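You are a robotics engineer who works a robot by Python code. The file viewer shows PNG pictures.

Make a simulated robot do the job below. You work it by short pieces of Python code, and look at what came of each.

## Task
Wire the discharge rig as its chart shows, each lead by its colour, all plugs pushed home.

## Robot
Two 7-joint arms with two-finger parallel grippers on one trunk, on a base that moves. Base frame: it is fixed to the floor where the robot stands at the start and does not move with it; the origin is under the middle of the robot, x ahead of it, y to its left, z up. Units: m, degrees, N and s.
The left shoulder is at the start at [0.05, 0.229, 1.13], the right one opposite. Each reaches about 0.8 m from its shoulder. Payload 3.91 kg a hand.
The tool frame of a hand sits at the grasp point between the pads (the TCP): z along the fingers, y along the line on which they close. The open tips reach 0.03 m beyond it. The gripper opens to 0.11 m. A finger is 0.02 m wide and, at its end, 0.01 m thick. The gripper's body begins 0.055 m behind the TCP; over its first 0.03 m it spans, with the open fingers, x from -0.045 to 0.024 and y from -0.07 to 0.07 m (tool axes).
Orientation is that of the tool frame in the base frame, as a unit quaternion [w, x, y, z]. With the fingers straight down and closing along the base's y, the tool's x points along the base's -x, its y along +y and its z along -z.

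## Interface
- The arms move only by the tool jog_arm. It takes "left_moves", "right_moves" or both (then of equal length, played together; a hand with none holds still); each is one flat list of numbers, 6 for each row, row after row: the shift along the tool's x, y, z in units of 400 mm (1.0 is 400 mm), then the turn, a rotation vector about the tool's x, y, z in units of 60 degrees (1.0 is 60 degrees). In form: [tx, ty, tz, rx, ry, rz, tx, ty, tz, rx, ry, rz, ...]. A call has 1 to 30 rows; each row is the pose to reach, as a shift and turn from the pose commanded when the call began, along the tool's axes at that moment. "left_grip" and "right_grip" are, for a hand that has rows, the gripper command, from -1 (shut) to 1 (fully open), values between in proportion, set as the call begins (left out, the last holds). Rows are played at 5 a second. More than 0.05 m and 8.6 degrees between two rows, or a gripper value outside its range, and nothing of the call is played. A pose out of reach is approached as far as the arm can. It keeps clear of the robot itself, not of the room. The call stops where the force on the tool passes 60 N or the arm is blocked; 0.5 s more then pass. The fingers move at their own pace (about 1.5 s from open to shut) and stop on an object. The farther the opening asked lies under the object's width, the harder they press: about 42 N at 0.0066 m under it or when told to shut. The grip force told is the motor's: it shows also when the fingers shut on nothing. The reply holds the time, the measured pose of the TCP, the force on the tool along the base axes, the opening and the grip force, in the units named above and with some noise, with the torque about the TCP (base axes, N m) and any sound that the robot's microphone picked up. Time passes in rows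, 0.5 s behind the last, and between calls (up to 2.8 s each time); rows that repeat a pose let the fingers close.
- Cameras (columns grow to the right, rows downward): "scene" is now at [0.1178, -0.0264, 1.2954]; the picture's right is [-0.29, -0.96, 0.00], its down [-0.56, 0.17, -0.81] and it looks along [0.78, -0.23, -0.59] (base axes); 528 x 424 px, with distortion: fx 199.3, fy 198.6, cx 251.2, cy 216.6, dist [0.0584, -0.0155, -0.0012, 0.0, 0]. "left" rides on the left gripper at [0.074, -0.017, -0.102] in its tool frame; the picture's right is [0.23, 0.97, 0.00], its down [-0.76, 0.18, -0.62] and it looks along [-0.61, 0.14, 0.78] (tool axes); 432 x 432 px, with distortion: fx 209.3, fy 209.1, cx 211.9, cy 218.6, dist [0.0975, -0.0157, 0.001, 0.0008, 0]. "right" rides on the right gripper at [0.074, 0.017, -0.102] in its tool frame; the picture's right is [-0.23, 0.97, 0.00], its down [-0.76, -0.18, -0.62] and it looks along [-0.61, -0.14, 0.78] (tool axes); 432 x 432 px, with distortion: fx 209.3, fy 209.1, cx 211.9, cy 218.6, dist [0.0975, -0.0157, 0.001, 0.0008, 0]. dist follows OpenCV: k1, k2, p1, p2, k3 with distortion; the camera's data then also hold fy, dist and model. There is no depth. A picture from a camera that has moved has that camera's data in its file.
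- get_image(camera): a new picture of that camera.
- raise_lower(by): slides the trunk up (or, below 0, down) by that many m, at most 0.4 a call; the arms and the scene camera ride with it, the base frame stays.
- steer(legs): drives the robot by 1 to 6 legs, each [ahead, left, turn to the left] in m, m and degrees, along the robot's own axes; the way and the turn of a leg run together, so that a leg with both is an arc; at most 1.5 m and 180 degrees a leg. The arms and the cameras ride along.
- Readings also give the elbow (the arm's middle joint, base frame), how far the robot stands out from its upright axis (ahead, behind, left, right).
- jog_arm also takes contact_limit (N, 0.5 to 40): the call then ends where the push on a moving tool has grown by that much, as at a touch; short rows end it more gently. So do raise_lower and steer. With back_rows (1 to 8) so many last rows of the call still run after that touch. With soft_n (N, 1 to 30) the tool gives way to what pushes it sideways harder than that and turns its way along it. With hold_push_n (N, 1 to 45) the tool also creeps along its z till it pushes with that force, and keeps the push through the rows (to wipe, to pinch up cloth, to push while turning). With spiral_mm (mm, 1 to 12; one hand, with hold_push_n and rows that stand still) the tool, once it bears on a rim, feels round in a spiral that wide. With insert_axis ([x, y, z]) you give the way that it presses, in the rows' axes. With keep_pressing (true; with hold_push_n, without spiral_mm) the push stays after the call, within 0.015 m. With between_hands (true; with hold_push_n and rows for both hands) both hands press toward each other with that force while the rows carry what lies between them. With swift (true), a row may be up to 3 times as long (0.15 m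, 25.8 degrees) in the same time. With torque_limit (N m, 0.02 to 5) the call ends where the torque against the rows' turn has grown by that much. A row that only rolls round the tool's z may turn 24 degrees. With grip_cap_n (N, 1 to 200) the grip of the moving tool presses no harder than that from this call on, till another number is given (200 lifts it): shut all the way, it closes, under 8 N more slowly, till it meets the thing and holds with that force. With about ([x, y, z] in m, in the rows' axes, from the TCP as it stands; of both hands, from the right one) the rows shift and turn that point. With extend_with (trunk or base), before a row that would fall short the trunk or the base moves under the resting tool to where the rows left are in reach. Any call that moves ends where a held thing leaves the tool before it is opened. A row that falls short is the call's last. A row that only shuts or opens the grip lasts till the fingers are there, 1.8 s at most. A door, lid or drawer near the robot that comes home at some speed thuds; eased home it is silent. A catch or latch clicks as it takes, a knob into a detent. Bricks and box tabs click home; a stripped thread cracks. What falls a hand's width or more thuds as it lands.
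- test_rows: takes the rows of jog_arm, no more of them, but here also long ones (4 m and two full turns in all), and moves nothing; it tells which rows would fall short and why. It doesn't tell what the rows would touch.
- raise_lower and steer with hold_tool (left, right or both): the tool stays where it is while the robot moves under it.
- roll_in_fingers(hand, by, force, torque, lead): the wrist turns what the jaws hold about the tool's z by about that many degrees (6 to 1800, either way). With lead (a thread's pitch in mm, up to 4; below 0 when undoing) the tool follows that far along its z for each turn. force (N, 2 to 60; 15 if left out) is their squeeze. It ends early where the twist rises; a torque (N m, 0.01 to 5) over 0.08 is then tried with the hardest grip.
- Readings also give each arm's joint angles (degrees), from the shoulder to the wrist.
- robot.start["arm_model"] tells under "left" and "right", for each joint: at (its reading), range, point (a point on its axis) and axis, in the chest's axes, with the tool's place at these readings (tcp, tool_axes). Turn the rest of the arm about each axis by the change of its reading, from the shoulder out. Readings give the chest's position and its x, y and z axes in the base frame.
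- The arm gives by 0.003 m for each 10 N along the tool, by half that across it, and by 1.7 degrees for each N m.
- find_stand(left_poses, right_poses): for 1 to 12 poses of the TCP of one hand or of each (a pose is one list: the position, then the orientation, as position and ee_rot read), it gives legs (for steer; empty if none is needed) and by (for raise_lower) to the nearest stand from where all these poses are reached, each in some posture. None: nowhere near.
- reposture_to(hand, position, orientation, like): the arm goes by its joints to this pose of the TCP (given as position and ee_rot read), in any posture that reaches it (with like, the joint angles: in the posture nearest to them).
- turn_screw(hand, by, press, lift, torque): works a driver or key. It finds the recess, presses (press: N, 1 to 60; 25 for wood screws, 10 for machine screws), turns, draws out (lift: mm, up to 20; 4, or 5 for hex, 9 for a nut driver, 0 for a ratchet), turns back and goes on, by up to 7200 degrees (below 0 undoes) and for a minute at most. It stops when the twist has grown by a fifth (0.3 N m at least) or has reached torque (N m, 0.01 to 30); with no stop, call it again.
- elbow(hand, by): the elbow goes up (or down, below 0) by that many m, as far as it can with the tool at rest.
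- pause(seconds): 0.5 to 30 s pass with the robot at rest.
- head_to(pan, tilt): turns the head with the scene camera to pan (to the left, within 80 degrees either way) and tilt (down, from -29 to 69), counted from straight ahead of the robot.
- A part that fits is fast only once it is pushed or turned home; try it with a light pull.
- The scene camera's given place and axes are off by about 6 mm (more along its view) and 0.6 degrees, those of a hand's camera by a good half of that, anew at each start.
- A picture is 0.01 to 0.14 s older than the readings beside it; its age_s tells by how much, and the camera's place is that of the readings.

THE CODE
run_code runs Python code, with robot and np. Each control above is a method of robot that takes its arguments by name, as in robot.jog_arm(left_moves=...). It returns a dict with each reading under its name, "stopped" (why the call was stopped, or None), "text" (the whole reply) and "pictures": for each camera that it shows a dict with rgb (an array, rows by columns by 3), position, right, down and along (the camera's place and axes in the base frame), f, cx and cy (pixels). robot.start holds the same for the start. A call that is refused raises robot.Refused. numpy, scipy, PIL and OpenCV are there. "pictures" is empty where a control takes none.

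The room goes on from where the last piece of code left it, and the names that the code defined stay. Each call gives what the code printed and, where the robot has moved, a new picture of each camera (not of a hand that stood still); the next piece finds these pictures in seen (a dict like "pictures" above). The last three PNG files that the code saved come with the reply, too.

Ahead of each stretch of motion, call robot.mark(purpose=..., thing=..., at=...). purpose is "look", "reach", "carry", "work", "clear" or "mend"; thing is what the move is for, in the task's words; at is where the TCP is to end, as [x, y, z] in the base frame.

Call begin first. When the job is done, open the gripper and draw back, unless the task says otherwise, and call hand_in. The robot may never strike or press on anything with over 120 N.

Request:
begin()

```text
The code runs in /workdir/runs/start0.
time: 0.0
left_position: [0.5073, 0.1599, 1.174]
left_ee_rot: [0.0, -0.002, 1.0, 0.0]
left_wrist_force: [0.3, 0.3, 0.0]
left_torque: [-0.01, 0.01, 0.03]
left_opening: 0.11
left_grip_force: 0.1
left_joint angles: [121.5, 27.4, -97.5, 71.8, -65.5, 105.4, -134.1]
left_elbow: [0.2973, 0.3542, 1.2739]
right_position: [0.3629, -0.205, 1.1215]
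right_ee_rot: [0.001, 0.001, 1.0, -0.001]
right_wrist_force: [0.3, -0.5, -0.5]
right_torque: [0.05, -0.02, 0.01]
right_opening: 0.1103
right_grip_force: 0.1
right_joint angles: [100.7, 49.7, -66.3, 114.8, -68.7, 115.2, -108.6]
right_elbow: [0.2584, -0.453, 1.1776]
trunk travel left (down, up): [-0.35, 0.153]
robot x, y, heading: [0.0027, -0.0006, -0.1]
stands out: [0.555, 0.295, 0.421, 0.522]
chest position: [-0.0003, -0.0003, 1.1303]
chest axes: [[1.0, 0.0, 0.0], [0.0, 1.0, 0.0], [0.0, 0.0, 1.0]]
head pan, tilt: [-16.6, 35.8]
at 0 s; pictures: scene, right, left
```

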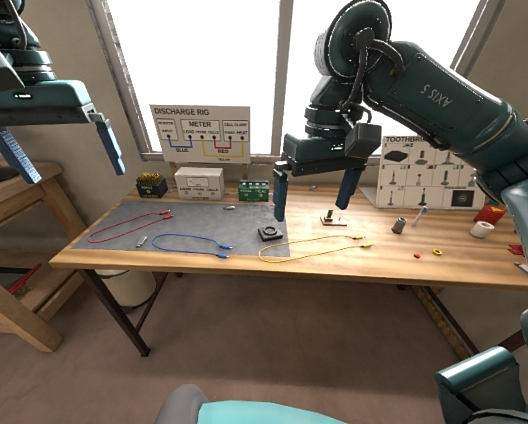

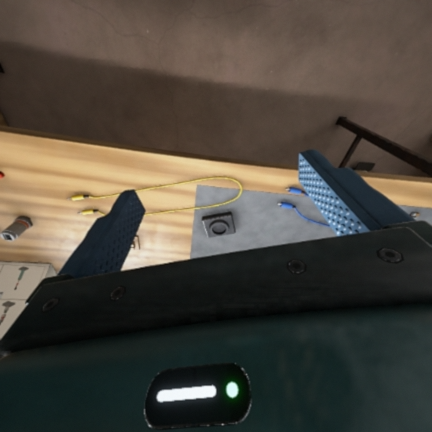

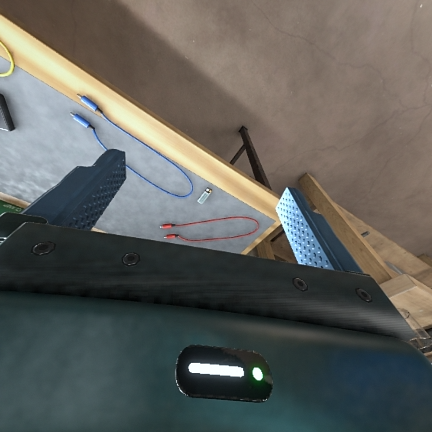

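```python
import numpy as np, cv2
from PIL import Image
print(robot.start.keys())
for k,v in robot.start['pictures'].items():
    print(k,{a:(b if a!='rgb' else b.shape) for a,b in v.items()})
print(robot.start['arm_model'])
def crop(pic,x0,y0,x1,y1,s,name):
    im=Image.fromarray(pic['rgb'][y0:y1,x0:x1]).resize(((x1-x0)*s,(y1-y0)*s),Image.BICUBIC); im.save(name)
sc=robot.start['pictures']['scene']
crop(sc,125,95,285,215,7,'a.png')
crop(sc,50,150,400,290,4,'b.png')
```

```text
dict_keys(['stopped', 'text', 'time', 'left_position', 'left_ee_rot', 'left_wrist_force', 'left_torque', 'left_opening', 'left_grip_force', 'left_joint angles', 'left_elbow', 'right_position', 'right_ee_rot', 'right_wrist_force', 'right_torque', 'right_opening', 'right_grip_force', 'right_joint angles', 'right_elbow', 'trunk travel left (down, up)', 'robot x, y, heading', 'stands out', 'chest position', 'chest axes', 'head pan, tilt', 'pictures', 'arm_model'])
scene {'position': array([ 0.1178, -0.0264,  1.2954]), 'right': array([-0.286 , -0.9582,  0.    ]), 'down': array([-0.5609,  0.1674, -0.8108]), 'along': array([ 0.7769, -0.2319, -0.5853]), 'f': 199.3, 'cx': 251.2, 'cy': 216.6, 'fy': 198.6, 'dist': array([ 0.0584, -0.0155, -0.0012,  0.    ,  0.    ]), 'model': 'radial', 'age_s': 0.027, 'rgb': (424, 528, 3)}
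right {'position': array([ 0.2885, -0.1889,  1.2242]), 'right': array([ 2.267e-01,  9.740e-01, -2.000e-04]), 'down': array([ 0.7617, -0.1772,  0.6232]), 'along': array([ 0.607 , -0.1414, -0.782 ]), 'f': 209.3, 'cx': 211.9, 'cy': 218.6, 'fy': 209.1, 'dist': array([ 0.0975, -0.0157,  0.001 ,  0.0008,  0.    ]), 'model': 'radial', 'age_s': 0.026, 'rgb': (432, 432, 3)}
left {'position': array([0.4331, 0.1434, 1.2758]), 'right': array([-0.2286,  0.9735, -0.0012]), 'down': array([0.7613, 0.1795, 0.6231]), 'along': array([ 0.6068,  0.1416, -0.7821]), 'f': 209.3, 'cx': 211.9, 'cy': 218.6, 'fy': 209.1, 'dist': array([ 0.0975, -0.0157,  0.001 ,  0.0008,  0.    ]), 'model': 'radial', 'age_s': 0.016, 'rgb': (432, 432, 3)}
{'left': {'at': [121.48, 27.42, -97.49, 71.79, -65.46, 105.38, -134.05], 'range': [[-66.0, 170.0], [-23.0, 147.0], [-147.0, 147.0], [2.0, 144.0], [-164.0, 164.0], [-115.0, 115.0], [-172.0, 172.0]], 'point': [[0.05, 0.1646, 0.0], [0.05, 0.229, 0.0], [0.1204, 0.2718, 0.0431], [0.2938, 0.3542, 0.1462], [0.3698, 0.302, 0.1797], [0.5067, 0.1608, 0.234], [0.5067, 0.1608, 0.179]], 'axis': [[0.0, -1.0, 0.0], [-0.5221, 0.0, 0.8529], [-0.757, -0.4605, -0.4635], [0.4665, 0.1156, -0.8769], [-0.6711, 0.6921, -0.2658], [0.7179, 0.6962, 0.0001], [-0.0004, 0.0003, 1.0]], 'slides': [False, False, False, False, False, False, False], 'tcp': [0.5068, 0.1607, 0.044], 'tool_axes': [[-1.0, -0.0012, -0.0004], [-0.0012, 1.0, -0.0003], [0.0004, -0.0003, -1.0]]}, 'right': {'at': [100.73, 49.73, -66.33, 114.81, -68.67, 115.16, -108.63], 'range': [[-66.0, 170.0], [-23.0, 147.0], [-147.0, 147.0], [2.0, 144.0], [-164.0, 164.0], [-115.0, 115.0], [-172.0, 172.0]], 'point': [[0.05, -0.1646, 0.0], [0.05, -0.229, 0.0], [0.1091, -0.3, 0.0112], [0.2591, -0.4537, 0.0478], [0.3035, -0.3803, 0.0953], [0.3624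, -0.2053, 0.1821], [0.3625, -0.2053, 0.1271]], 'axis': [[0.0, -1.0, 0.0], [0.1863, 0.0, -0.9825], [0.6351, -0.763, 0.1204], [-0.4716, -0.2595, 0.8428], [0.2889, 0.8575, 0.4257], [-0.9476, 0.3194, -0.0002], [0.0004, 0.0005, -1.0]], 'slides': [False, False, False, False, False, False, False], 'tcp': [0.3625, -0.2052, -0.0079], 'tool_axes': [[-1.0, -0.0001, -0.0004], [-0.0001, 1.0, 0.0005], [0.0004, 0.0005, -1.0]]}}
at 0 s; pictures: a.png, b.png
```

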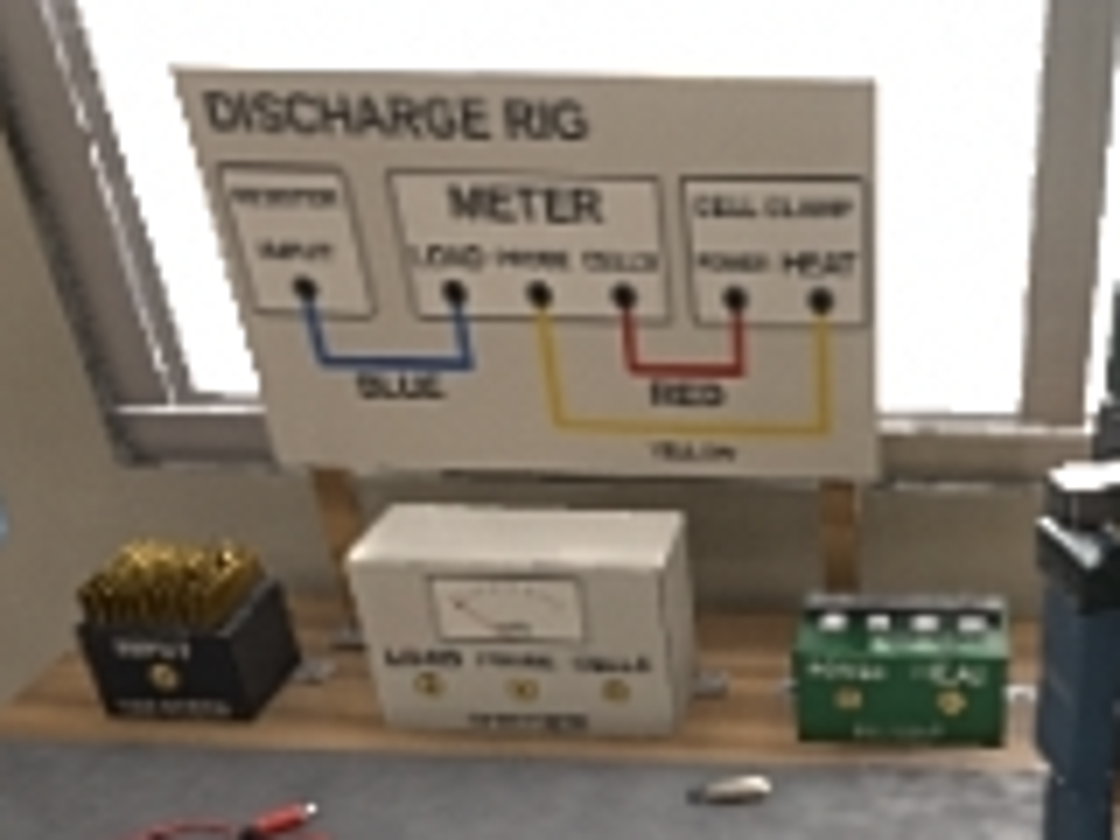

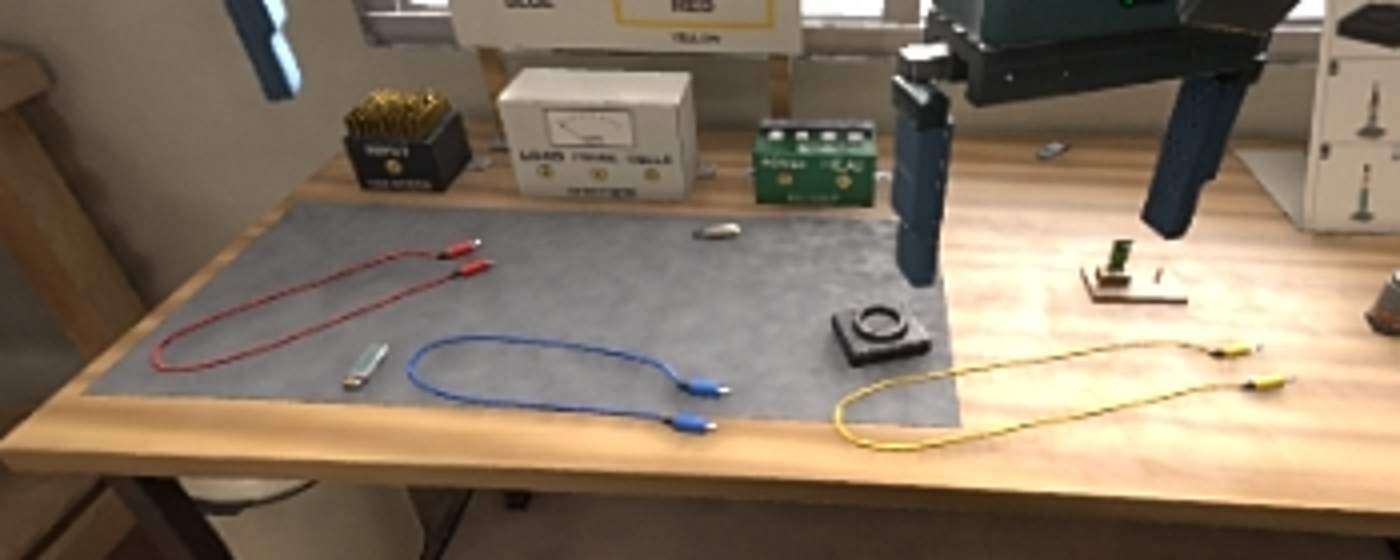

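```python
from scipy.spatial.transform import Rotation as Rot
def KD(p):
    return np.array([[p['f'],0,p['cx']],[0,p.get('fy',p['f']),p['cy']],[0,0,1.]]), np.array(p['dist'],float)
def Rc(p): 
    M=np.stack([p['right'],p['down'],p['along']],1); u,s,vt=np.linalg.svd(M); return u@vt
def ray(p,u,v):
    K,D=KD(p)
    x=cv2.undistortPointsIter(np.array([[[u,v]]],float),K,D,None,None,(cv2.TERM_CRITERIA_COUNT|cv2.TERM_CRITERIA_EPS,100,1e-10))[0,0]
    d=Rc(p)@np.array([x[0],x[1],1.]); return np.array(p['position'],float),d/np.linalg.norm(d)
def proj(p,P):
    K,D=KD(p); P=np.atleast_2d(P); Q=(P-p['position'])@Rc(p)
    return cv2.projectPoints(Q.reshape(-1,1,3),np.zeros(3),np.zeros(3),K,D)[0].reshape(-1,2)
def onz(p,u,v,z):
    o,d=ray(p,u,v); return o+d*(z-o[2])/d[2]
def tri(obs):
    A=np.zeros((3,3));b=np.zeros(3);R=[]
    for p,u,v in obs:
        o,d=ray(p,u,v);M=np.eye(3)-np.outer(d,d);A+=M;b+=M@o;R.append((o,d))
    X=np.linalg.solve(A,b)
    return X,[round(float(np.linalg.norm(np.cross(X-o,d))),4) for o,d in R]
def crop(pic,x0,y0,x1,y1,s,name,grid=10,marks=None):
    a=pic['rgb'][y0:y1,x0:x1]
    im=cv2.resize(a,None,fx=s,fy=s,interpolation=cv2.INTER_CUBIC)
    if grid:
        for x in range((x0//grid+1)*grid,x1,grid):
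            X=int((x-x0+.5)*s); cv2.line(im,(X,0),(X,8),(255,0,255),1); cv2.putText(im,str(x),(X-12,20),0,0.38,(255,0,255),1)
        for y in range((y0//grid+1)*grid,y1,grid):
            Y=int((y-y0+.5)*s); cv2.line(im,(0,Y),(8,Y),(255,0,255),1); cv2.putText(im,str(y),(10,Y+4),0,0.38,(255,0,255),1)
    if marks is not None:
        for u,v in marks:
            cv2.drawMarker(im,(int((u-x0+.5)*s),int((v-y0+.5)*s)),(0,255,0),cv2.MARKER_CROSS,9,1)
    Image.fromarray(im).save(name)
S0=robot.start['pictures']
np.set_printoptions(precision=4,suppress=True)
crop(S0['left'],50,80,270,250,5,'a.png')
crop(S0['right'],60,160,320,250,5,'b.png')
crop(S0['scene'],140,195,390,270,6,'c.png')
```

```text
at 0 s; pictures: a.png, b.png, c.png
```

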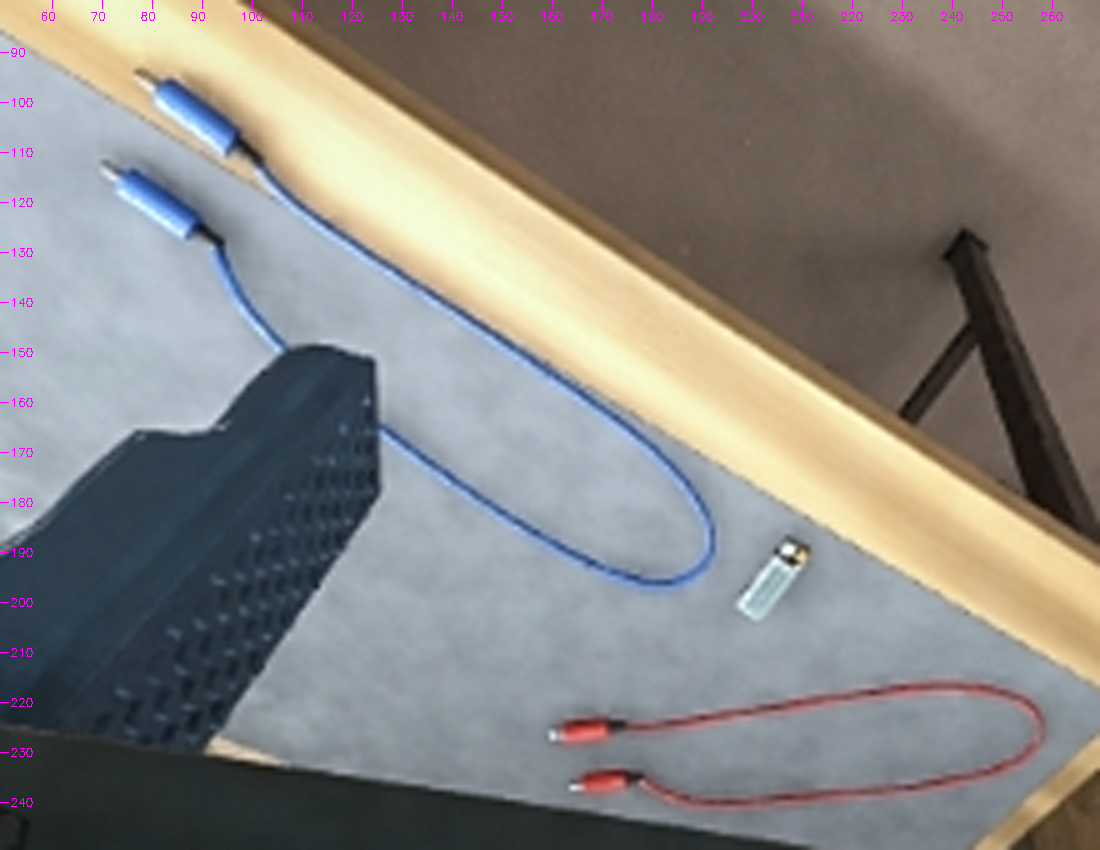

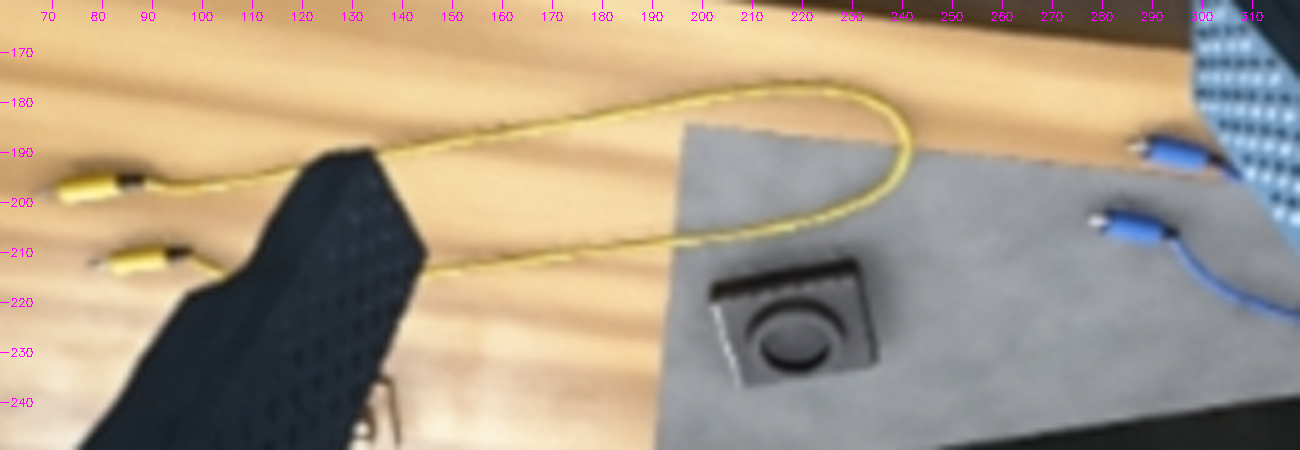

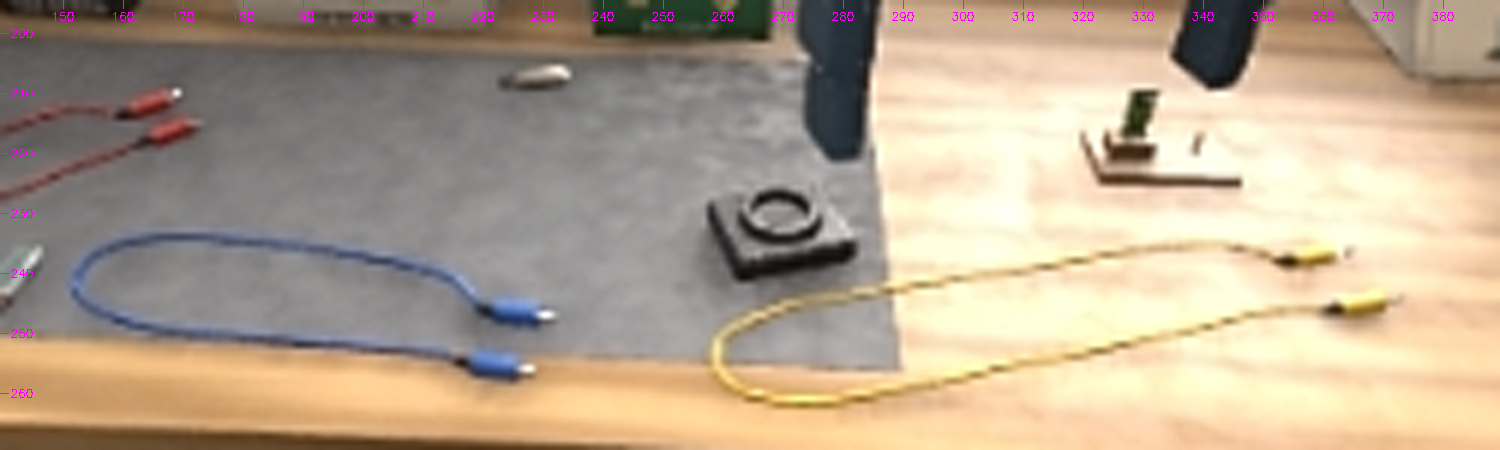

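```python
s,l,r=S0['scene'],S0['left'],S0['right']
pts={
'b_near':[(s,221.7,255.2),(l,89,103),(r,295,190.5)],
'b_far':[(s,225.3,246.3),(l,81.3,120),(r,286.5,205)],
'b_near_tip':[(s,228.5,256),(l,77,94),(r,285.5,188.5)],
'b_far_tip':[(s,232,247),(l,70,112),(r,277.5,203.5)],
'b_near_back':[(s,217.7,254.5),(l,96.5,108.3),(r,301,191.5)],
'r_near':[(s,168,216),(l,166.5,225.7)],
'r_far':[(s,164.5,211.5),(l,170,236)],
'r_near_tip':[(s,173,215),(l,159.5,226.7)],
'r_far_tip':[(s,169.5,209.7),(l,163.5,237)],
'y_near':[(s,366.5,245),(r,77.5,197)],
'y_far':[(s,358.5,237),(r,87,211.5)],
'y_near_tip':[(s,373,244.3),(r,68,198.5)],
'y_far_tip':[(s,364.7,236.2),(r,77.5,212.2)],
'matcorner':[(s,289.7,256),(r,196.7,184.3)],
}
for k,v in pts.items(): print(k,*tri(v))
```

```text
b_near [ 0.5717 -0.0637  0.8166] [0.003, 0.0012, 0.0026]
b_far [ 0.6066 -0.0821  0.8179] [0.0034, 0.0016, 0.0026]
b_near_tip [ 0.5627 -0.0835  0.8152] [0.0035, 0.0018, 0.0027]
b_far_tip [ 0.5983 -0.1021  0.816 ] [0.0038, 0.0027, 0.0021]
b_near_back [ 0.577  -0.0515  0.8176] [0.0033, 0.0014, 0.0028]
r_near [0.8353 0.1056 0.8281] [0.0011, 0.0011]
r_far [0.8714 0.1197 0.8292] [0.0008, 0.0008]
r_near_tip [0.8475 0.0875 0.8223] [0.0003, 0.0003]
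r_far_tip [0.8813 0.1014 0.8279] [0.0012, 0.0012]
y_near [ 0.4671 -0.52    0.8385] [0.0015, 0.0015]
y_far [ 0.5043 -0.521   0.8408] [0.0021, 0.0021]
y_near_tip [ 0.4685 -0.5468  0.8331] [0.0005, 0.0005]
y_far_tip [ 0.4995 -0.5392  0.844 ] [0.0014, 0.0014]
matcorner [ 0.5015 -0.27    0.8242] [0.0027, 0.0027]
at 0 s; pictures: none, as the robot has not moved
```

```python
zt=0.812
for k,(u,v) in {'res_bl':(140.3,196.7),'res_br':(161,197.7),'met_bl':(180,199),'met_br':(221.3,199.7),'cell_bl':(239,200.8),'cell_br':(268,201),
 'edgeL':(50,262),'edgeM':(250,270.5),'edgeR':(400,277.5),'redloop':(88,240),'blueloop':(151.7,242),'yloop':(258.7,253),'block':(270,235),'thing':(229,207),'lighter':(141,242),'pcb':(333,222),
 'mat_fl':(71,248),'mat_fr':(289.7,256),'mat_bl':(124,201),'mat_br':(285,204.5)}.items():
    print(k,onz(s,u,v,zt))
for k,v in pts.items(): print(k,[onz(p,u,w,zt+0.006) for p,u,w in v])
# top view
def topview(p,z,x0,x1,y0,y1,res,name=None):
    xs=np.arange(x1,x0,-res); ys=np.arange(y1,y0,-res)
    X,Y=np.meshgrid(xs,ys,indexing='ij'); P=np.stack([X,Y,np.full_like(X,z)],-1).reshape(-1,3)
    uv=proj(p,P).reshape(X.shape+(2,)).astype(np.float32)
    im=cv2.remap(p['rgb'],uv[...,0],uv[...,1],cv2.INTER_CUBIC)
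    for x in np.arange(np.ceil(x0*10)/10,x1,0.1):
        i=int((x1-x)/res); cv2.line(im,(0,i),(12,i),(255,0,255),1); cv2.putText(im,'%.1f'%x,(14,i+4),0,0.4,(255,0,255),1)
    for y in np.arange(np.ceil(y0*10)/10,y1,0.1):
        j=int((y1-y)/res); cv2.line(im,(j,0),(j,12),(255,0,255),1); cv2.putText(im,'%.1f'%y,(j-10,24),0,0.4,(255,0,255),1)
    if name: Image.fromarray(im).save(name)
    return im
_=topview(s,zt,0.25,1.25,-0.8,0.5,0.001,'a.png')
```

```text
res_bl [1.0627 0.2375 0.812 ]
res_br [1.0266 0.1454 0.812 ]
met_bl [0.9899 0.0611 0.812 ]
met_br [ 0.9296 -0.1225  0.812 ]
cell_bl [ 0.8964 -0.1996  0.812 ]
cell_br [ 0.8561 -0.3282  0.812 ]
edgeL [0.7063 0.4375 0.812 ]
edgeM [ 0.4944 -0.1351  0.812 ]
edgeR [ 0.3526 -0.5387  0.812 ]
redloop [0.7871 0.3643 0.812 ]
blueloop [0.7129 0.1571 0.812 ]
yloop [ 0.5549 -0.1827  0.812 ]
block [ 0.6287 -0.2509  0.812 ]
thing [ 0.8575 -0.1444  0.812 ]
lighter [0.7236 0.1919 0.812 ]
pcb [ 0.6315 -0.5175  0.812 ]
mat_fl [0.7583 0.4027 0.812 ]
mat_fr [ 0.5139 -0.2748  0.812 ]
mat_bl [1.0402 0.3009 0.812 ]
mat_br [ 0.8055 -0.3909  0.812 ]
b_near [array([ 0.5746, -0.0637,  0.818 ]), array([ 0.5707, -0.0619,  0.818 ]), array([ 0.5679, -0.0656,  0.818 ])]
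b_far [array([ 0.6113, -0.0822,  0.818 ]), array([ 0.6055, -0.0805,  0.818 ]), array([ 0.6036, -0.0838,  0.818 ])]
b_near_tip [array([ 0.5648, -0.0839,  0.818 ]), array([ 0.5611, -0.0802,  0.818 ]), array([ 0.5578, -0.0855,  0.818 ])]
b_far_tip [array([ 0.6015, -0.1032,  0.818 ]), array([ 0.596 , -0.0982,  0.818 ]), array([ 0.5945, -0.1037,  0.818 ])]
b_near_back [array([ 0.5813, -0.0519,  0.818 ]), array([ 0.5764, -0.0499,  0.818 ]), array([ 0.5736, -0.0531,  0.818 ])]
r_near [array([0.852 , 0.1078, 0.818 ]), array([0.8434, 0.1057, 0.818 ])]
r_far [array([0.8904, 0.1227, 0.818 ]), array([0.8816, 0.1198, 0.818 ])]
r_near_tip [array([0.8537, 0.0887, 0.818 ]), array([0.8517, 0.0867, 0.818 ])]
r_far_tip [array([0.8989, 0.1033, 0.818 ]), array([0.89  , 0.1015, 0.818 ])]
y_near [array([ 0.4831, -0.5402,  0.818 ]), array([ 0.4761, -0.5393,  0.818 ])]
y_far [array([ 0.5242, -0.5434,  0.818 ]), array([ 0.5163, -0.5431,  0.818 ])]
y_near_tip [array([ 0.48  , -0.5632,  0.818 ]), array([ 0.4753, -0.5612,  0.818 ])]
y_far_tip [array([ 0.5218, -0.5669,  0.818 ]), array([ 0.5134, -0.5649,  0.818 ])]
matcorner [array([ 0.509 , -0.2717,  0.818 ]), array([ 0.5026, -0.273 ,  0.818 ])]
at 0 s; pictures: a.png
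```

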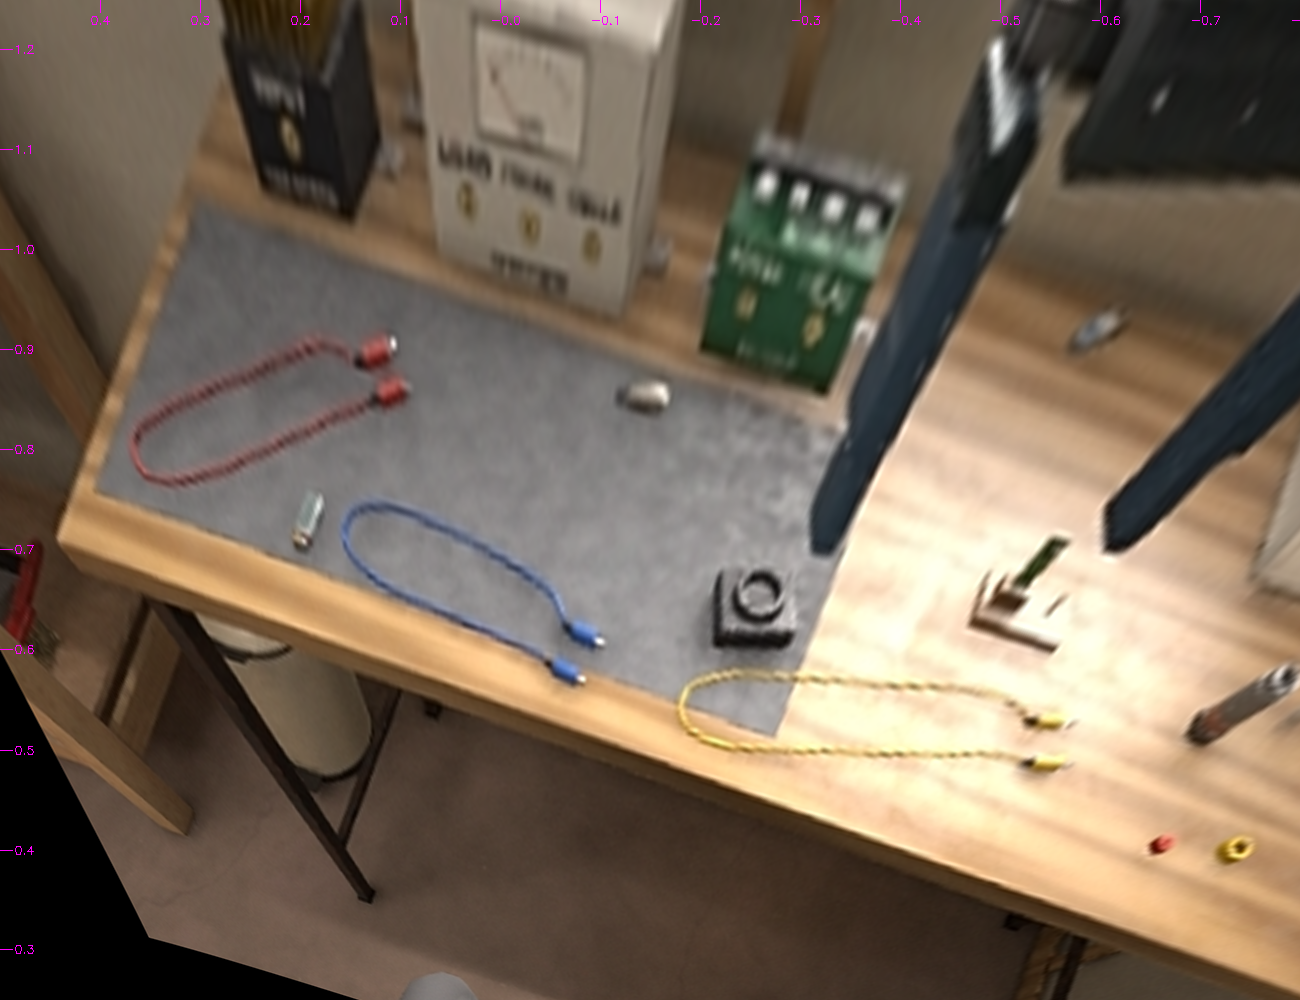

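```python
from scipy.optimize import least_squares
TH=np.radians(-19.8)
RT=Rot.from_euler('z',TH).as_matrix()
def T2B(p): return RT@np.array(p,float)
def B2T(p): return RT.T@np.array(p,float)
def fk(hand,q,full=False):
    m=robot.start['arm_model'][hand]
    R=np.eye(3);t=np.zeros(3);P=[]
    for i in range(7):
        a=np.array(m['axis'][i]);a=a/np.linalg.norm(a);p=np.array(m['point'][i])
        P.append(R@p+t)
        Ri=Rot.from_rotvec(a*np.radians(q[i]-m['at'][i])).as_matrix()
        t=t+R@(p-Ri@p);R=R@Ri
    A=np.array(m['tool_axes']).T
    if full: return R@np.array(m['tcp'])+t,R@A,P
    return R@np.array(m['tcp'])+t,R@A
def handR(head,tilt):
    # heading (deg, base) of the plug's pin; tool x ahead/up, z ahead/down
    h=np.radians(head);t=np.radians(tilt);f=np.array([np.cos(h),np.sin(h),0]);u=np.array([0,0,1.])
    z=np.sin(t)*f-np.cos(t)*u;x=np.cos(t)*f+np.sin(t)*u
    return np.stack([x,np.cross(z,x),z],1)
def quat(R):
    q=Rot.from_matrix(R).as_quat();return [float(q[3]),float(q[0]),float(q[1]),float(q[2])]
def q2R(q): return Rot.from_quat([q[1],q[2],q[3],q[0]]).as_matrix()
def ik(hand,p,R,q0,w=0.0005):
    m=robot.start['arm_model'][hand];lo,hi=np.array(m['range']).T
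    def f(q):
        a,B=fk(hand,q);return np.r_[(a-p)*10,Rot.from_matrix(B@R.T).as_rotvec(),w*(q-(lo+hi)/2)/(hi-lo)*10]
    r=least_squares(f,np.clip(q0,lo+1,hi-1),bounds=(lo,hi));return r.x,np.linalg.norm(r.fun[:6])
# sockets on the plane X=0.915
def onX(p,u,v,X):
    o,d=ray(p,u,v);o=B2T(o);d=B2T(d);return o+d*(X-o[0])/d[0]
for k,(u,v) in {'INPUT':(148,191.3),'LOAD':(185.8,192.4),'PROBE':(199,193),'CELLS':(212.5,193.3),'POWER':(245.7,194.3),'HEAT':(260.5,194.8),'met_tl':(174.5,174.5),'met_tr':(220,176),'res_top':(137,184),'cell_top':(250,188)}.items():
    print(k,onX(s,u,v,0.913))
for k,(u,v) in {'legL':(146,355),'legR':(480,362),'bin':(128,307)}.items(): print(k,B2T(onz(s,u,v,0)))
tg={'red_far':(0.79,0.41,0.82,-46),'red_near':(0.76,0.387,0.82,-46),'b_near':(0.56,0.135,0.82,-94),'y_far':(0.67,-0.335,0.82,-76),'y_near':(0.63,-0.345,0.82,-76),
'INPUT':(0.893,0.535,0.85,0),'LOAD':(0.893,0.355,0.85,0),'PROBE':(0.893,0.297,0.85,0),'CELLS':(0.893,0.24,0.85,0),'POWER':(0.893,0.08,0.85,0),'HEAT':(0.893,0.015,0.85,0)}
for st in [(0.22,0.12),(0.27,0.05)]:
    print(st)
    for k,(X,Y,Z,h) in tg.items():
        R=handR(h,38);p=np.array([X,Y,Z])-0.024*R[:,2]-np.array([st[0],st[1],1.13])
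        q,e=ik('left',p,R,np.array([70,30,-60,60,-30,40,0.]));print(k,np.round(q),round(e,3))
crop(s,130,340,528,424,3,'a.png',20)
```

```text
INPUT [0.913  0.5334 0.8462]
LOAD [0.913  0.3594 0.847 ]
PROBE [0.913  0.2987 0.846 ]
CELLS [0.913  0.2365 0.8466]
POWER [0.913  0.0842 0.8465]
HEAT [0.913  0.0169 0.846 ]
met_tl [0.913  0.3912 0.9335]
met_tr [0.913  0.1938 0.9329]
res_top [0.913  0.5715 0.8816]
cell_top [0.913  0.0645 0.8791]
legL [0.5612 0.6249 0.    ]
legR [ 0.6404 -1.1856  0.    ]
bin [0.8278 0.8807 0.    ]
(0.22, 0.12)
red_far [ 53.  58. -63.  85. -89.  49. -31.] 0.0
red_near [ 49.  61. -61.  95. -96.  47. -22.] 0.0
b_near [  56.   44.  -81.  120. -103.   54.  -25.] 0.0
y_far [  59.  -23.  -90.   51. -127.   18.    7.] 0.985
y_near [  56.  -23.  -90.   55. -133.   19.   11.] 0.98
INPUT [  63.   50.  -64.   65. -116.   50.   15.] 0.0
LOAD [  65.   37.  -70.   77. -135.   60.   43.] 0.0
PROBE [  68.   30.  -74.   76. -138.   63.   50.] 0.0
CELLS [  70.   23.  -78.   73. -139.   64.   56.] 0.0
POWER [  77.   -4.  -90.   49. -134.   62.   65.] 0.0
HEAT [  79.  -21.  -95.   25. -126.   56.   60.] 0.0
(0.27, 0.05)
red_far [ 41.  70. -54.  89. -80.  49. -42.] 0.0
red_near [ 36.  74. -51.  99. -84.  45. -35.] 0.0
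b_near [  43.   60.  -70.  132. -102.   55.  -32.] 0.0
y_far [  61.  -23.  -90.   57. -125.   33.    8.] 0.341
y_near [  58.  -23.  -90.   62. -132.   35.   14.] 0.361
INPUT [  55.   61.  -57.   70. -110.   48.    7.] 0.0
LOAD [  55.   50.  -60.   89. -134.   61.   39.] 0.0
PROBE [  58.   44.  -64.   91. -139.   65.   47.] 0.0
CELLS [  61.   38.  -69.   91. -142.   68.   54.] 0.0
POWER [  71.   15.  -83.   79. -143.   72.   69.] 0.0
HEAT [  75.    4.  -88.   69. -141.   71.   73.] 0.0
at 0 s; pictures: a.png
```

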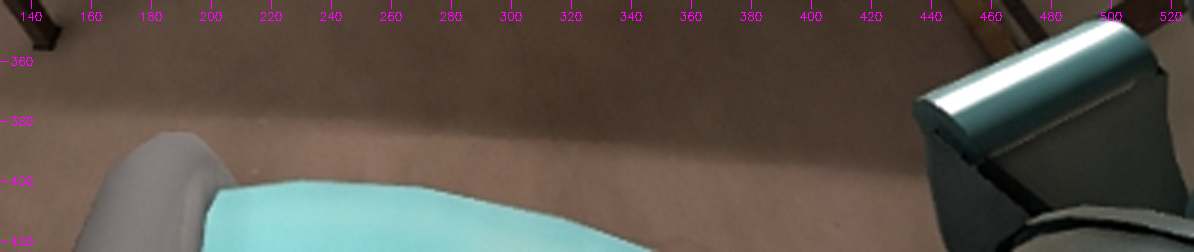

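```python
robot.mark(purpose="reach",thing="red lead",at=[0.80,0.01,1.174])
r=robot.steer(legs=[[0.256,0.075,-19.7]])
print(r['text'])
robot.mark(purpose="look",thing="discharge rig",at=r['left_position'])
r=robot.head_to(pan=14,tilt=42)
print(r['text']); last=r
```

```text
time: 2.2
left_position: [0.7975, 0.0124, 1.1737]
left_ee_rot: [-0.001, 0.168, 0.986, 0.0]
left_wrist_force: [0.0, 0.2, 0.2]
left_torque: [-0.01, -0.01, -0.01]
left_opening: 0.11
left_grip_force: 0.1
left_joint angles: [121.5, 27.4, -97.5, 71.8, -65.5, 105.4, -134.1]
left_elbow: [0.6641, 0.2647, 1.2771]
right_position: [0.5386, -0.2843, 1.1221]
right_ee_rot: [0.0, 0.168, 0.986, 0.0]
right_wrist_force: [-0.8, -0.6, -0.1]
right_torque: [-0.02, -0.01, -0.03]
right_opening: 0.1103
right_grip_force: 0.1
right_joint angles: [100.7, 49.7, -66.3, 114.8, -68.7, 115.2, -108.6]
right_elbow: [0.3597, -0.4849, 1.1761]
trunk travel left (down, up): [-0.35, 0.153]
robot x, y, heading: [0.2659, 0.03, -19.4]
stands out: [0.555, 0.295, 0.421, 0.522]
chest position: [0.2658, 0.0306, 1.1307]
chest axes: [[0.9429, -0.3331, -0.0003], [0.3331, 0.9429, 0.0], [0.0003, -0.0001, 1.0]]
head pan, tilt: [-16.6, 35.8]
time: 3.6
left_position: [0.7979, 0.0125, 1.1739]
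left_ee_rot: [-0.001, 0.168, 0.986, 0.0]
left_wrist_force: [0.3, -0.6, 0.8]
left_torque: [0.0, 0.01, -0.05]
left_opening: 0.11
left_grip_force: 0.1
left_joint angles: [121.5, 27.4, -97.5, 71.8, -65.5, 105.4, -134.1]
left_elbow: [0.6641, 0.2647, 1.2771]
right_position: [0.5389, -0.2843, 1.1222]
right_ee_rot: [0.001, 0.17, 0.985, 0.0]
right_wrist_force: [-0.5, -0.7, 0.5]
right_torque: [-0.01, 0.03, -0.02]
right_opening: 0.1103
right_grip_force: 0.0
right_joint angles: [100.7, 49.7, -66.3, 114.8, -68.7, 115.2, -108.6]
right_elbow: [0.3597, -0.4849, 1.1761]
trunk travel left (down, up): [-0.35, 0.153]
robot x, y, heading: [0.2664, 0.03, -19.4]
stands out: [0.555, 0.295, 0.421, 0.522]
chest position: [0.2661, 0.0307, 1.1307]
chest axes: [[0.9428, -0.3333, 0.0], [0.3333, 0.9428, 0.0], [0.0, 0.0, 1.0]]
head pan, tilt: [13.9, 42.0]
at 4 s; pictures: scene, right, left
```

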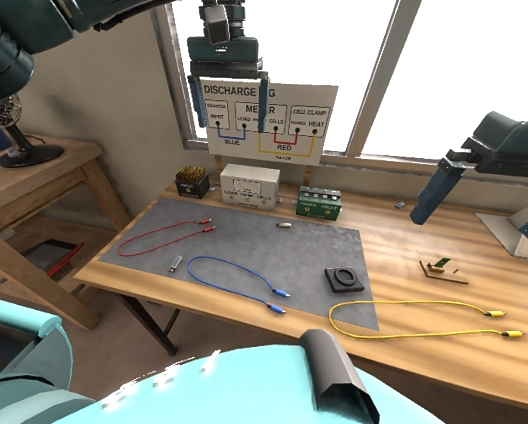

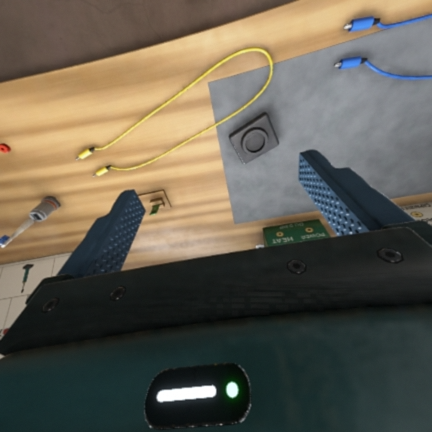

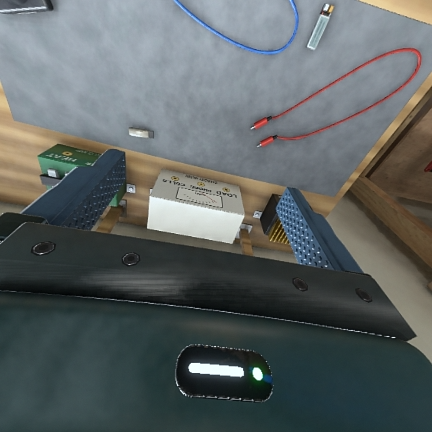

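```python
S1=dict(seen)
crop(S1['scene'],165,150,355,240,7,'a.png')
crop(S1['left'],110,100,300,210,7,'b.png')
crop(S1['right'],230,0,400,260,4,'c.png')
```

```text
at 4 s; pictures: a.png, b.png, c.png
```

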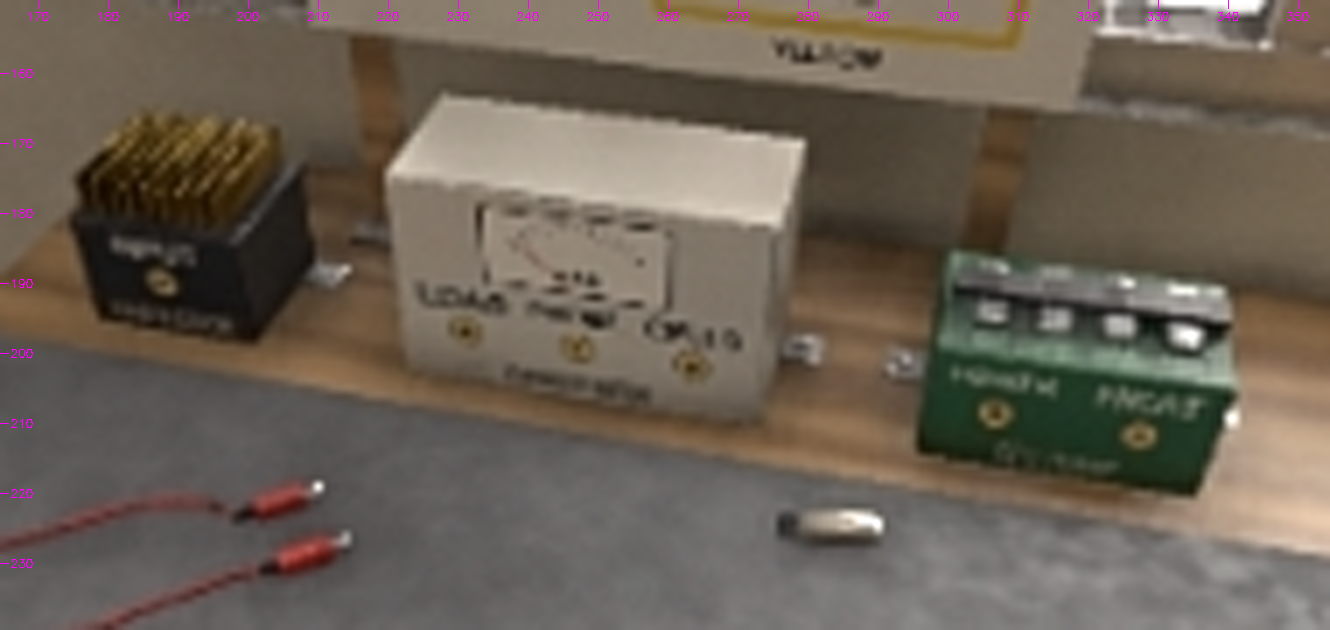

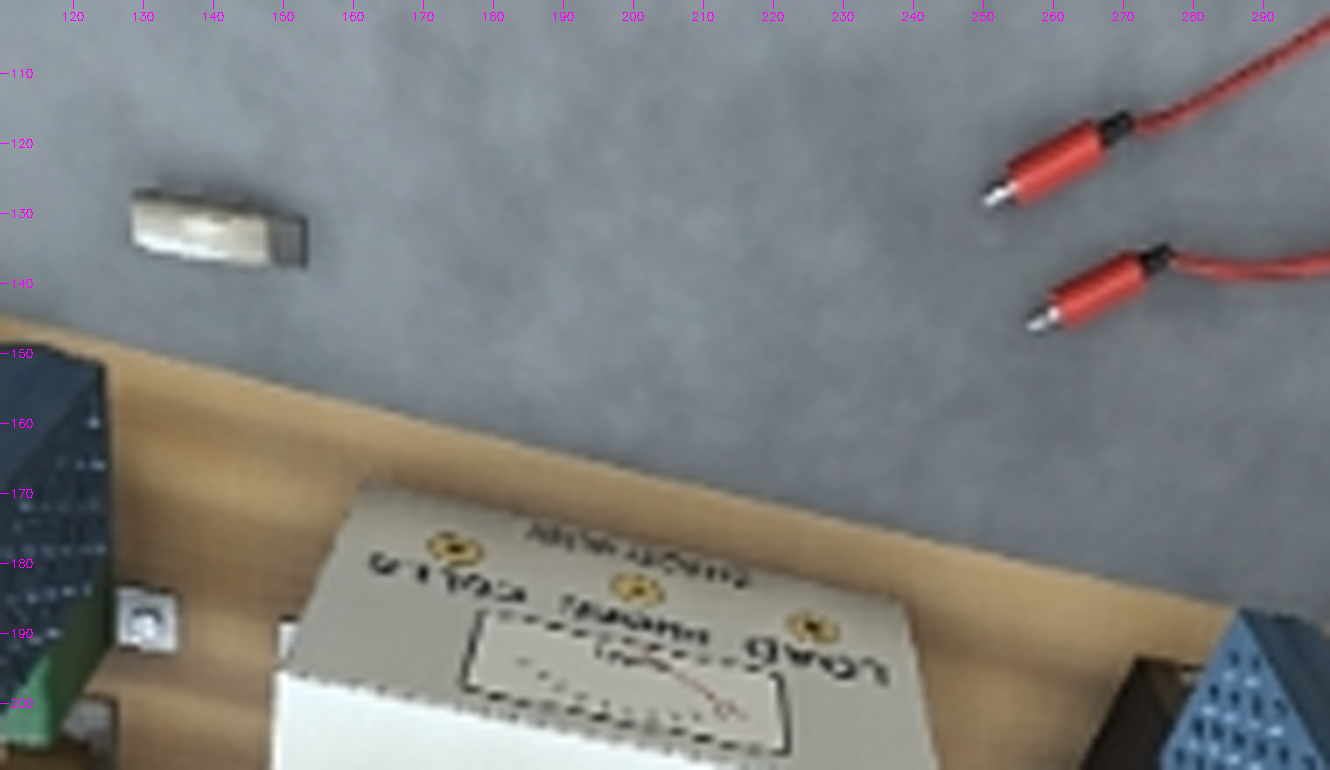

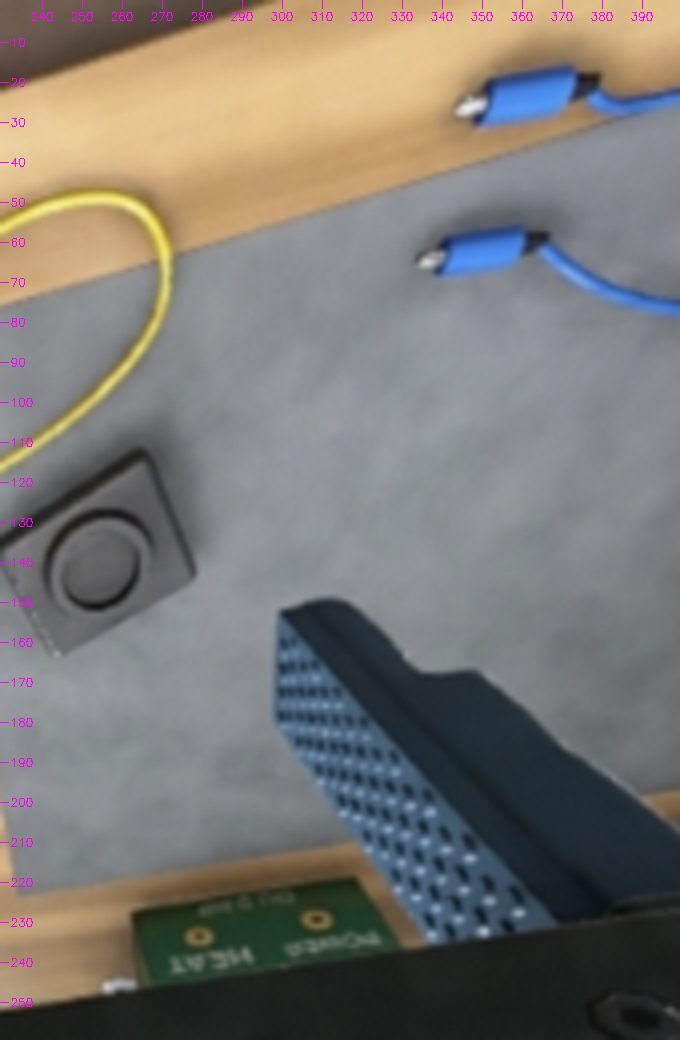

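```python
OBS=[]  # (cam, pic, name, u, v, sigma)
def add(cam,S,d,sig=0.6):
    for k,(u,v) in d.items(): OBS.append((cam,S[cam],k,u,v,sig))
for k,v in pts.items():
    for p,u,w in v:
        cam=[c for c in S0 if S0[c] is p][0]; OBS.append((cam,p,k,u,w,0.8))
add('scene',S0,{'INPUT':(148,191.3),'LOAD':(185.8,192.4),'PROBE':(199,193),'CELLS':(212.5,193.3),'POWER':(245.7,194.3),'HEAT':(260.5,194.8)})
add('scene',S1,{'INPUT':(187.7,189.7),'LOAD':(231,196.6),'PROBE':(246.9,199.1),'CELLS':(263.3,201.8),'POWER':(306.7,208.5),'HEAT':(327.1,211.6),
 'r_far':(204.4,221),'r_near':(208.4,228.6),'r_far_tip':(210.7,219),'r_near_tip':(214.7,226.5),'met_tl':(219.7,174),'met_tr':(275.7,182)})
add('left',S1,{'LOAD':(225.7,189),'PROBE':(200.6,183.6),'CELLS':(174.4,177.8),'r_far':(266.2,141),'r_near':(260.5,122.7),'r_far_tip':(256.5,146.5),'r_near_tip':(250,128.8),'met_tr':(149,195.6)})
add('right',S1,{'HEAT':(279.2,233.4),'POWER':(308.7,229.2),'b_near':(361.5,23.7),'b_far':(350,62.2),'b_near_tip':(343.3,26.7),'b_far_tip':(333.7,65),'b_near_back':(374,21.3)})
add('scene',S0,{'met_tl':(174.5,174.5),'met_tr':(220,176)},1.0)
CAL={c:np.zeros(6) for c in ['scene','left','right']}
def cal(cam,p,c=None):
    c=CAL[cam] if c is None else c
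    R=Rc(p);R2=R@Rot.from_rotvec(c[3:]).as_matrix()
    q=dict(p);q['position']=np.array(p['position'])+R@c[:3];q['right'],q['down'],q['along']=R2.T;return q
def fproj(p,R,pos,P):
    Q=(P-pos)@R;x,y=Q[0]/Q[2],Q[1]/Q[2];k1,k2,p1,p2,k3=p['dist'];r2=x*x+y*y;f=1+k1*r2+k2*r2*r2
    return np.array([p['f']*(x*f+2*p1*x*y+p2*(r2+2*x*x))+p['cx'],p['fy']*(y*f+p1*(r2+2*y*y)+2*p2*x*y)+p['cy']])
PT={}
def bundle(verbose=True,extra=None):
    names=sorted({o[2] for o in OBS if sum(1 for a in OBS if a[2]==o[2])>1});cams=list(CAL)
    ob=[o for o in OBS if o[2] in names];Rs=[Rc(o[1]) for o in ob]
    x0=np.r_[np.concatenate([CAL[c] for c in cams]),np.concatenate([tri([(cal(o[0],o[1]),o[3],o[4]) for o in ob if o[2]==n])[0] for n in names])]
    def f(x):
        C={c:x[6*i:6*i+6] for i,c in enumerate(cams)};dR={c:Rot.from_rotvec(C[c][3:]).as_matrix() for c in cams};P={n:x[18+3*i:21+3*i] for i,n in enumerate(names)};res=[]
        for o,R in zip(ob,Rs):
            res.append((fproj(o[1],R@dR[o[0]],o[1]['position']+R@C[o[0]][:3],P[o[2]])-o[3:5])/o[5])
        for c in cams:
            k=1 if c=='scene' else 0.55;res.append(C[c]/np.array([.004,.004,.006,.007,.007,.007])/k)
        if extra: res.append(extra(C,P))
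        return np.concatenate(res)
    r=least_squares(f,x0,x_scale=0.001,loss='soft_l1',f_scale=1.5);x=r.x
    sd=np.sqrt(np.diag(np.linalg.inv(r.jac.T@r.jac)))
    for i,c in enumerate(cams): CAL[c]=x[6*i:6*i+6]
    for i,n in enumerate(names): PT[n]=x[18+3*i:21+3*i]
    if verbose:
        for c in cams: print(c,np.round(CAL[c][:3]*1000,1),np.round(np.degrees(CAL[c][3:]),2))
        for i,n in enumerate(names):
            if verbose is True or n in verbose: print(n,B2T(PT[n]),np.round(sd[18+3*i:21+3*i]*1000,1))
        e=r.fun[:2*len(ob)].reshape(-1,2);print('rms',np.sqrt((e**2).mean()),[(o[0],o[2],np.round(a*o[5],1)) for o,a in zip(ob,e) if np.abs(a).max()>2])
bundle()
crop(S1['left'],90,135,140,195,14,'a.png',5)
crop(S1['left'],265,175,320,235,14,'b.png',5)
for c in ['left','right']:
    R=q2R(last[c+'_ee_rot']);p=np.array(last[c+'_position'])
    print(c,proj(S1[c],[p+R@np.array([a,b,0.03]) for a in(0.01,-0.01) for b in(-0.055,0.055)]))
```

```text
scene [-0.1  4.3 -1.8] [-0.21  0.2   0.38]
left [ 0.6  1.2 -0.3] [-0.09  0.07 -0.01]
right [-0.5  0.3  1.5] [-0.03 -0.01  0.  ]
CELLS [0.9172 0.2349 0.8373] [3.6 2.3 4.7]
HEAT [0.9141 0.0137 0.837 ] [5.6 2.7 5.4]
INPUT [0.9303 0.542  0.8312] [24.5  7.  15.1]
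LOAD [0.9168 0.3581 0.8392] [4.4 2.3 5.2]
POWER [0.9134 0.0813 0.8385] [5.6 2.3 5.1]
PROBE [0.9172 0.2968 0.838 ] [4.  2.2 5. ]
b_far [0.6029 0.1283 0.8094] [2.1 2.  3.2]
b_far_tip [0.6009 0.1067 0.8076] [2.1 2.  3.3]
b_near [0.5627 0.1341 0.8093] [2.  2.  3.1]
b_near_back [0.5641 0.1483 0.8109] [2.  2.  3.2]
b_near_tip [0.5599 0.1122 0.8077] [2.  1.9 3.1]
matcorner [ 0.5755 -0.0873  0.8019] [ 6.6  3.9 10.9]
met_tl [0.9439 0.4036 0.9134] [33.8  4.  18.7]
met_tr [0.9196 0.1972 0.9242] [3.7 2.5 4.7]
r_far [0.7979 0.4165 0.8105] [3.1 2.5 4.4]
r_far_tip [0.8142 0.4012 0.8087] [3.2 2.4 4.5]
r_near [0.7668 0.39   0.8102] [2.7 2.4 4.2]
r_near_tip [0.7833 0.3745 0.8069] [2.8 2.3 4.3]
y_far [ 0.6899 -0.3503  0.7946] [12.  17.7 18.9]
y_far_tip [ 0.6931 -0.3719  0.7966] [12.  18.8 19. ]
y_near [ 0.6478 -0.3604  0.7955] [ 9.  15.4 16.6]
y_near_tip [ 0.6612 -0.389   0.787 ] [ 9.4 17.  17.4]
rms 0.258397929962571 []
left [[132.5706 157.1009]
 [290.6687 190.6831]
 [132.9561 184.095 ]
 [278.6389 212.4029]]
right [[134.6207 188.5301]
 [293.228  154.5557]
 [146.4643 210.5167]
 [292.6668 181.9375]]
at 4 s; pictures: a.png, b.png
```

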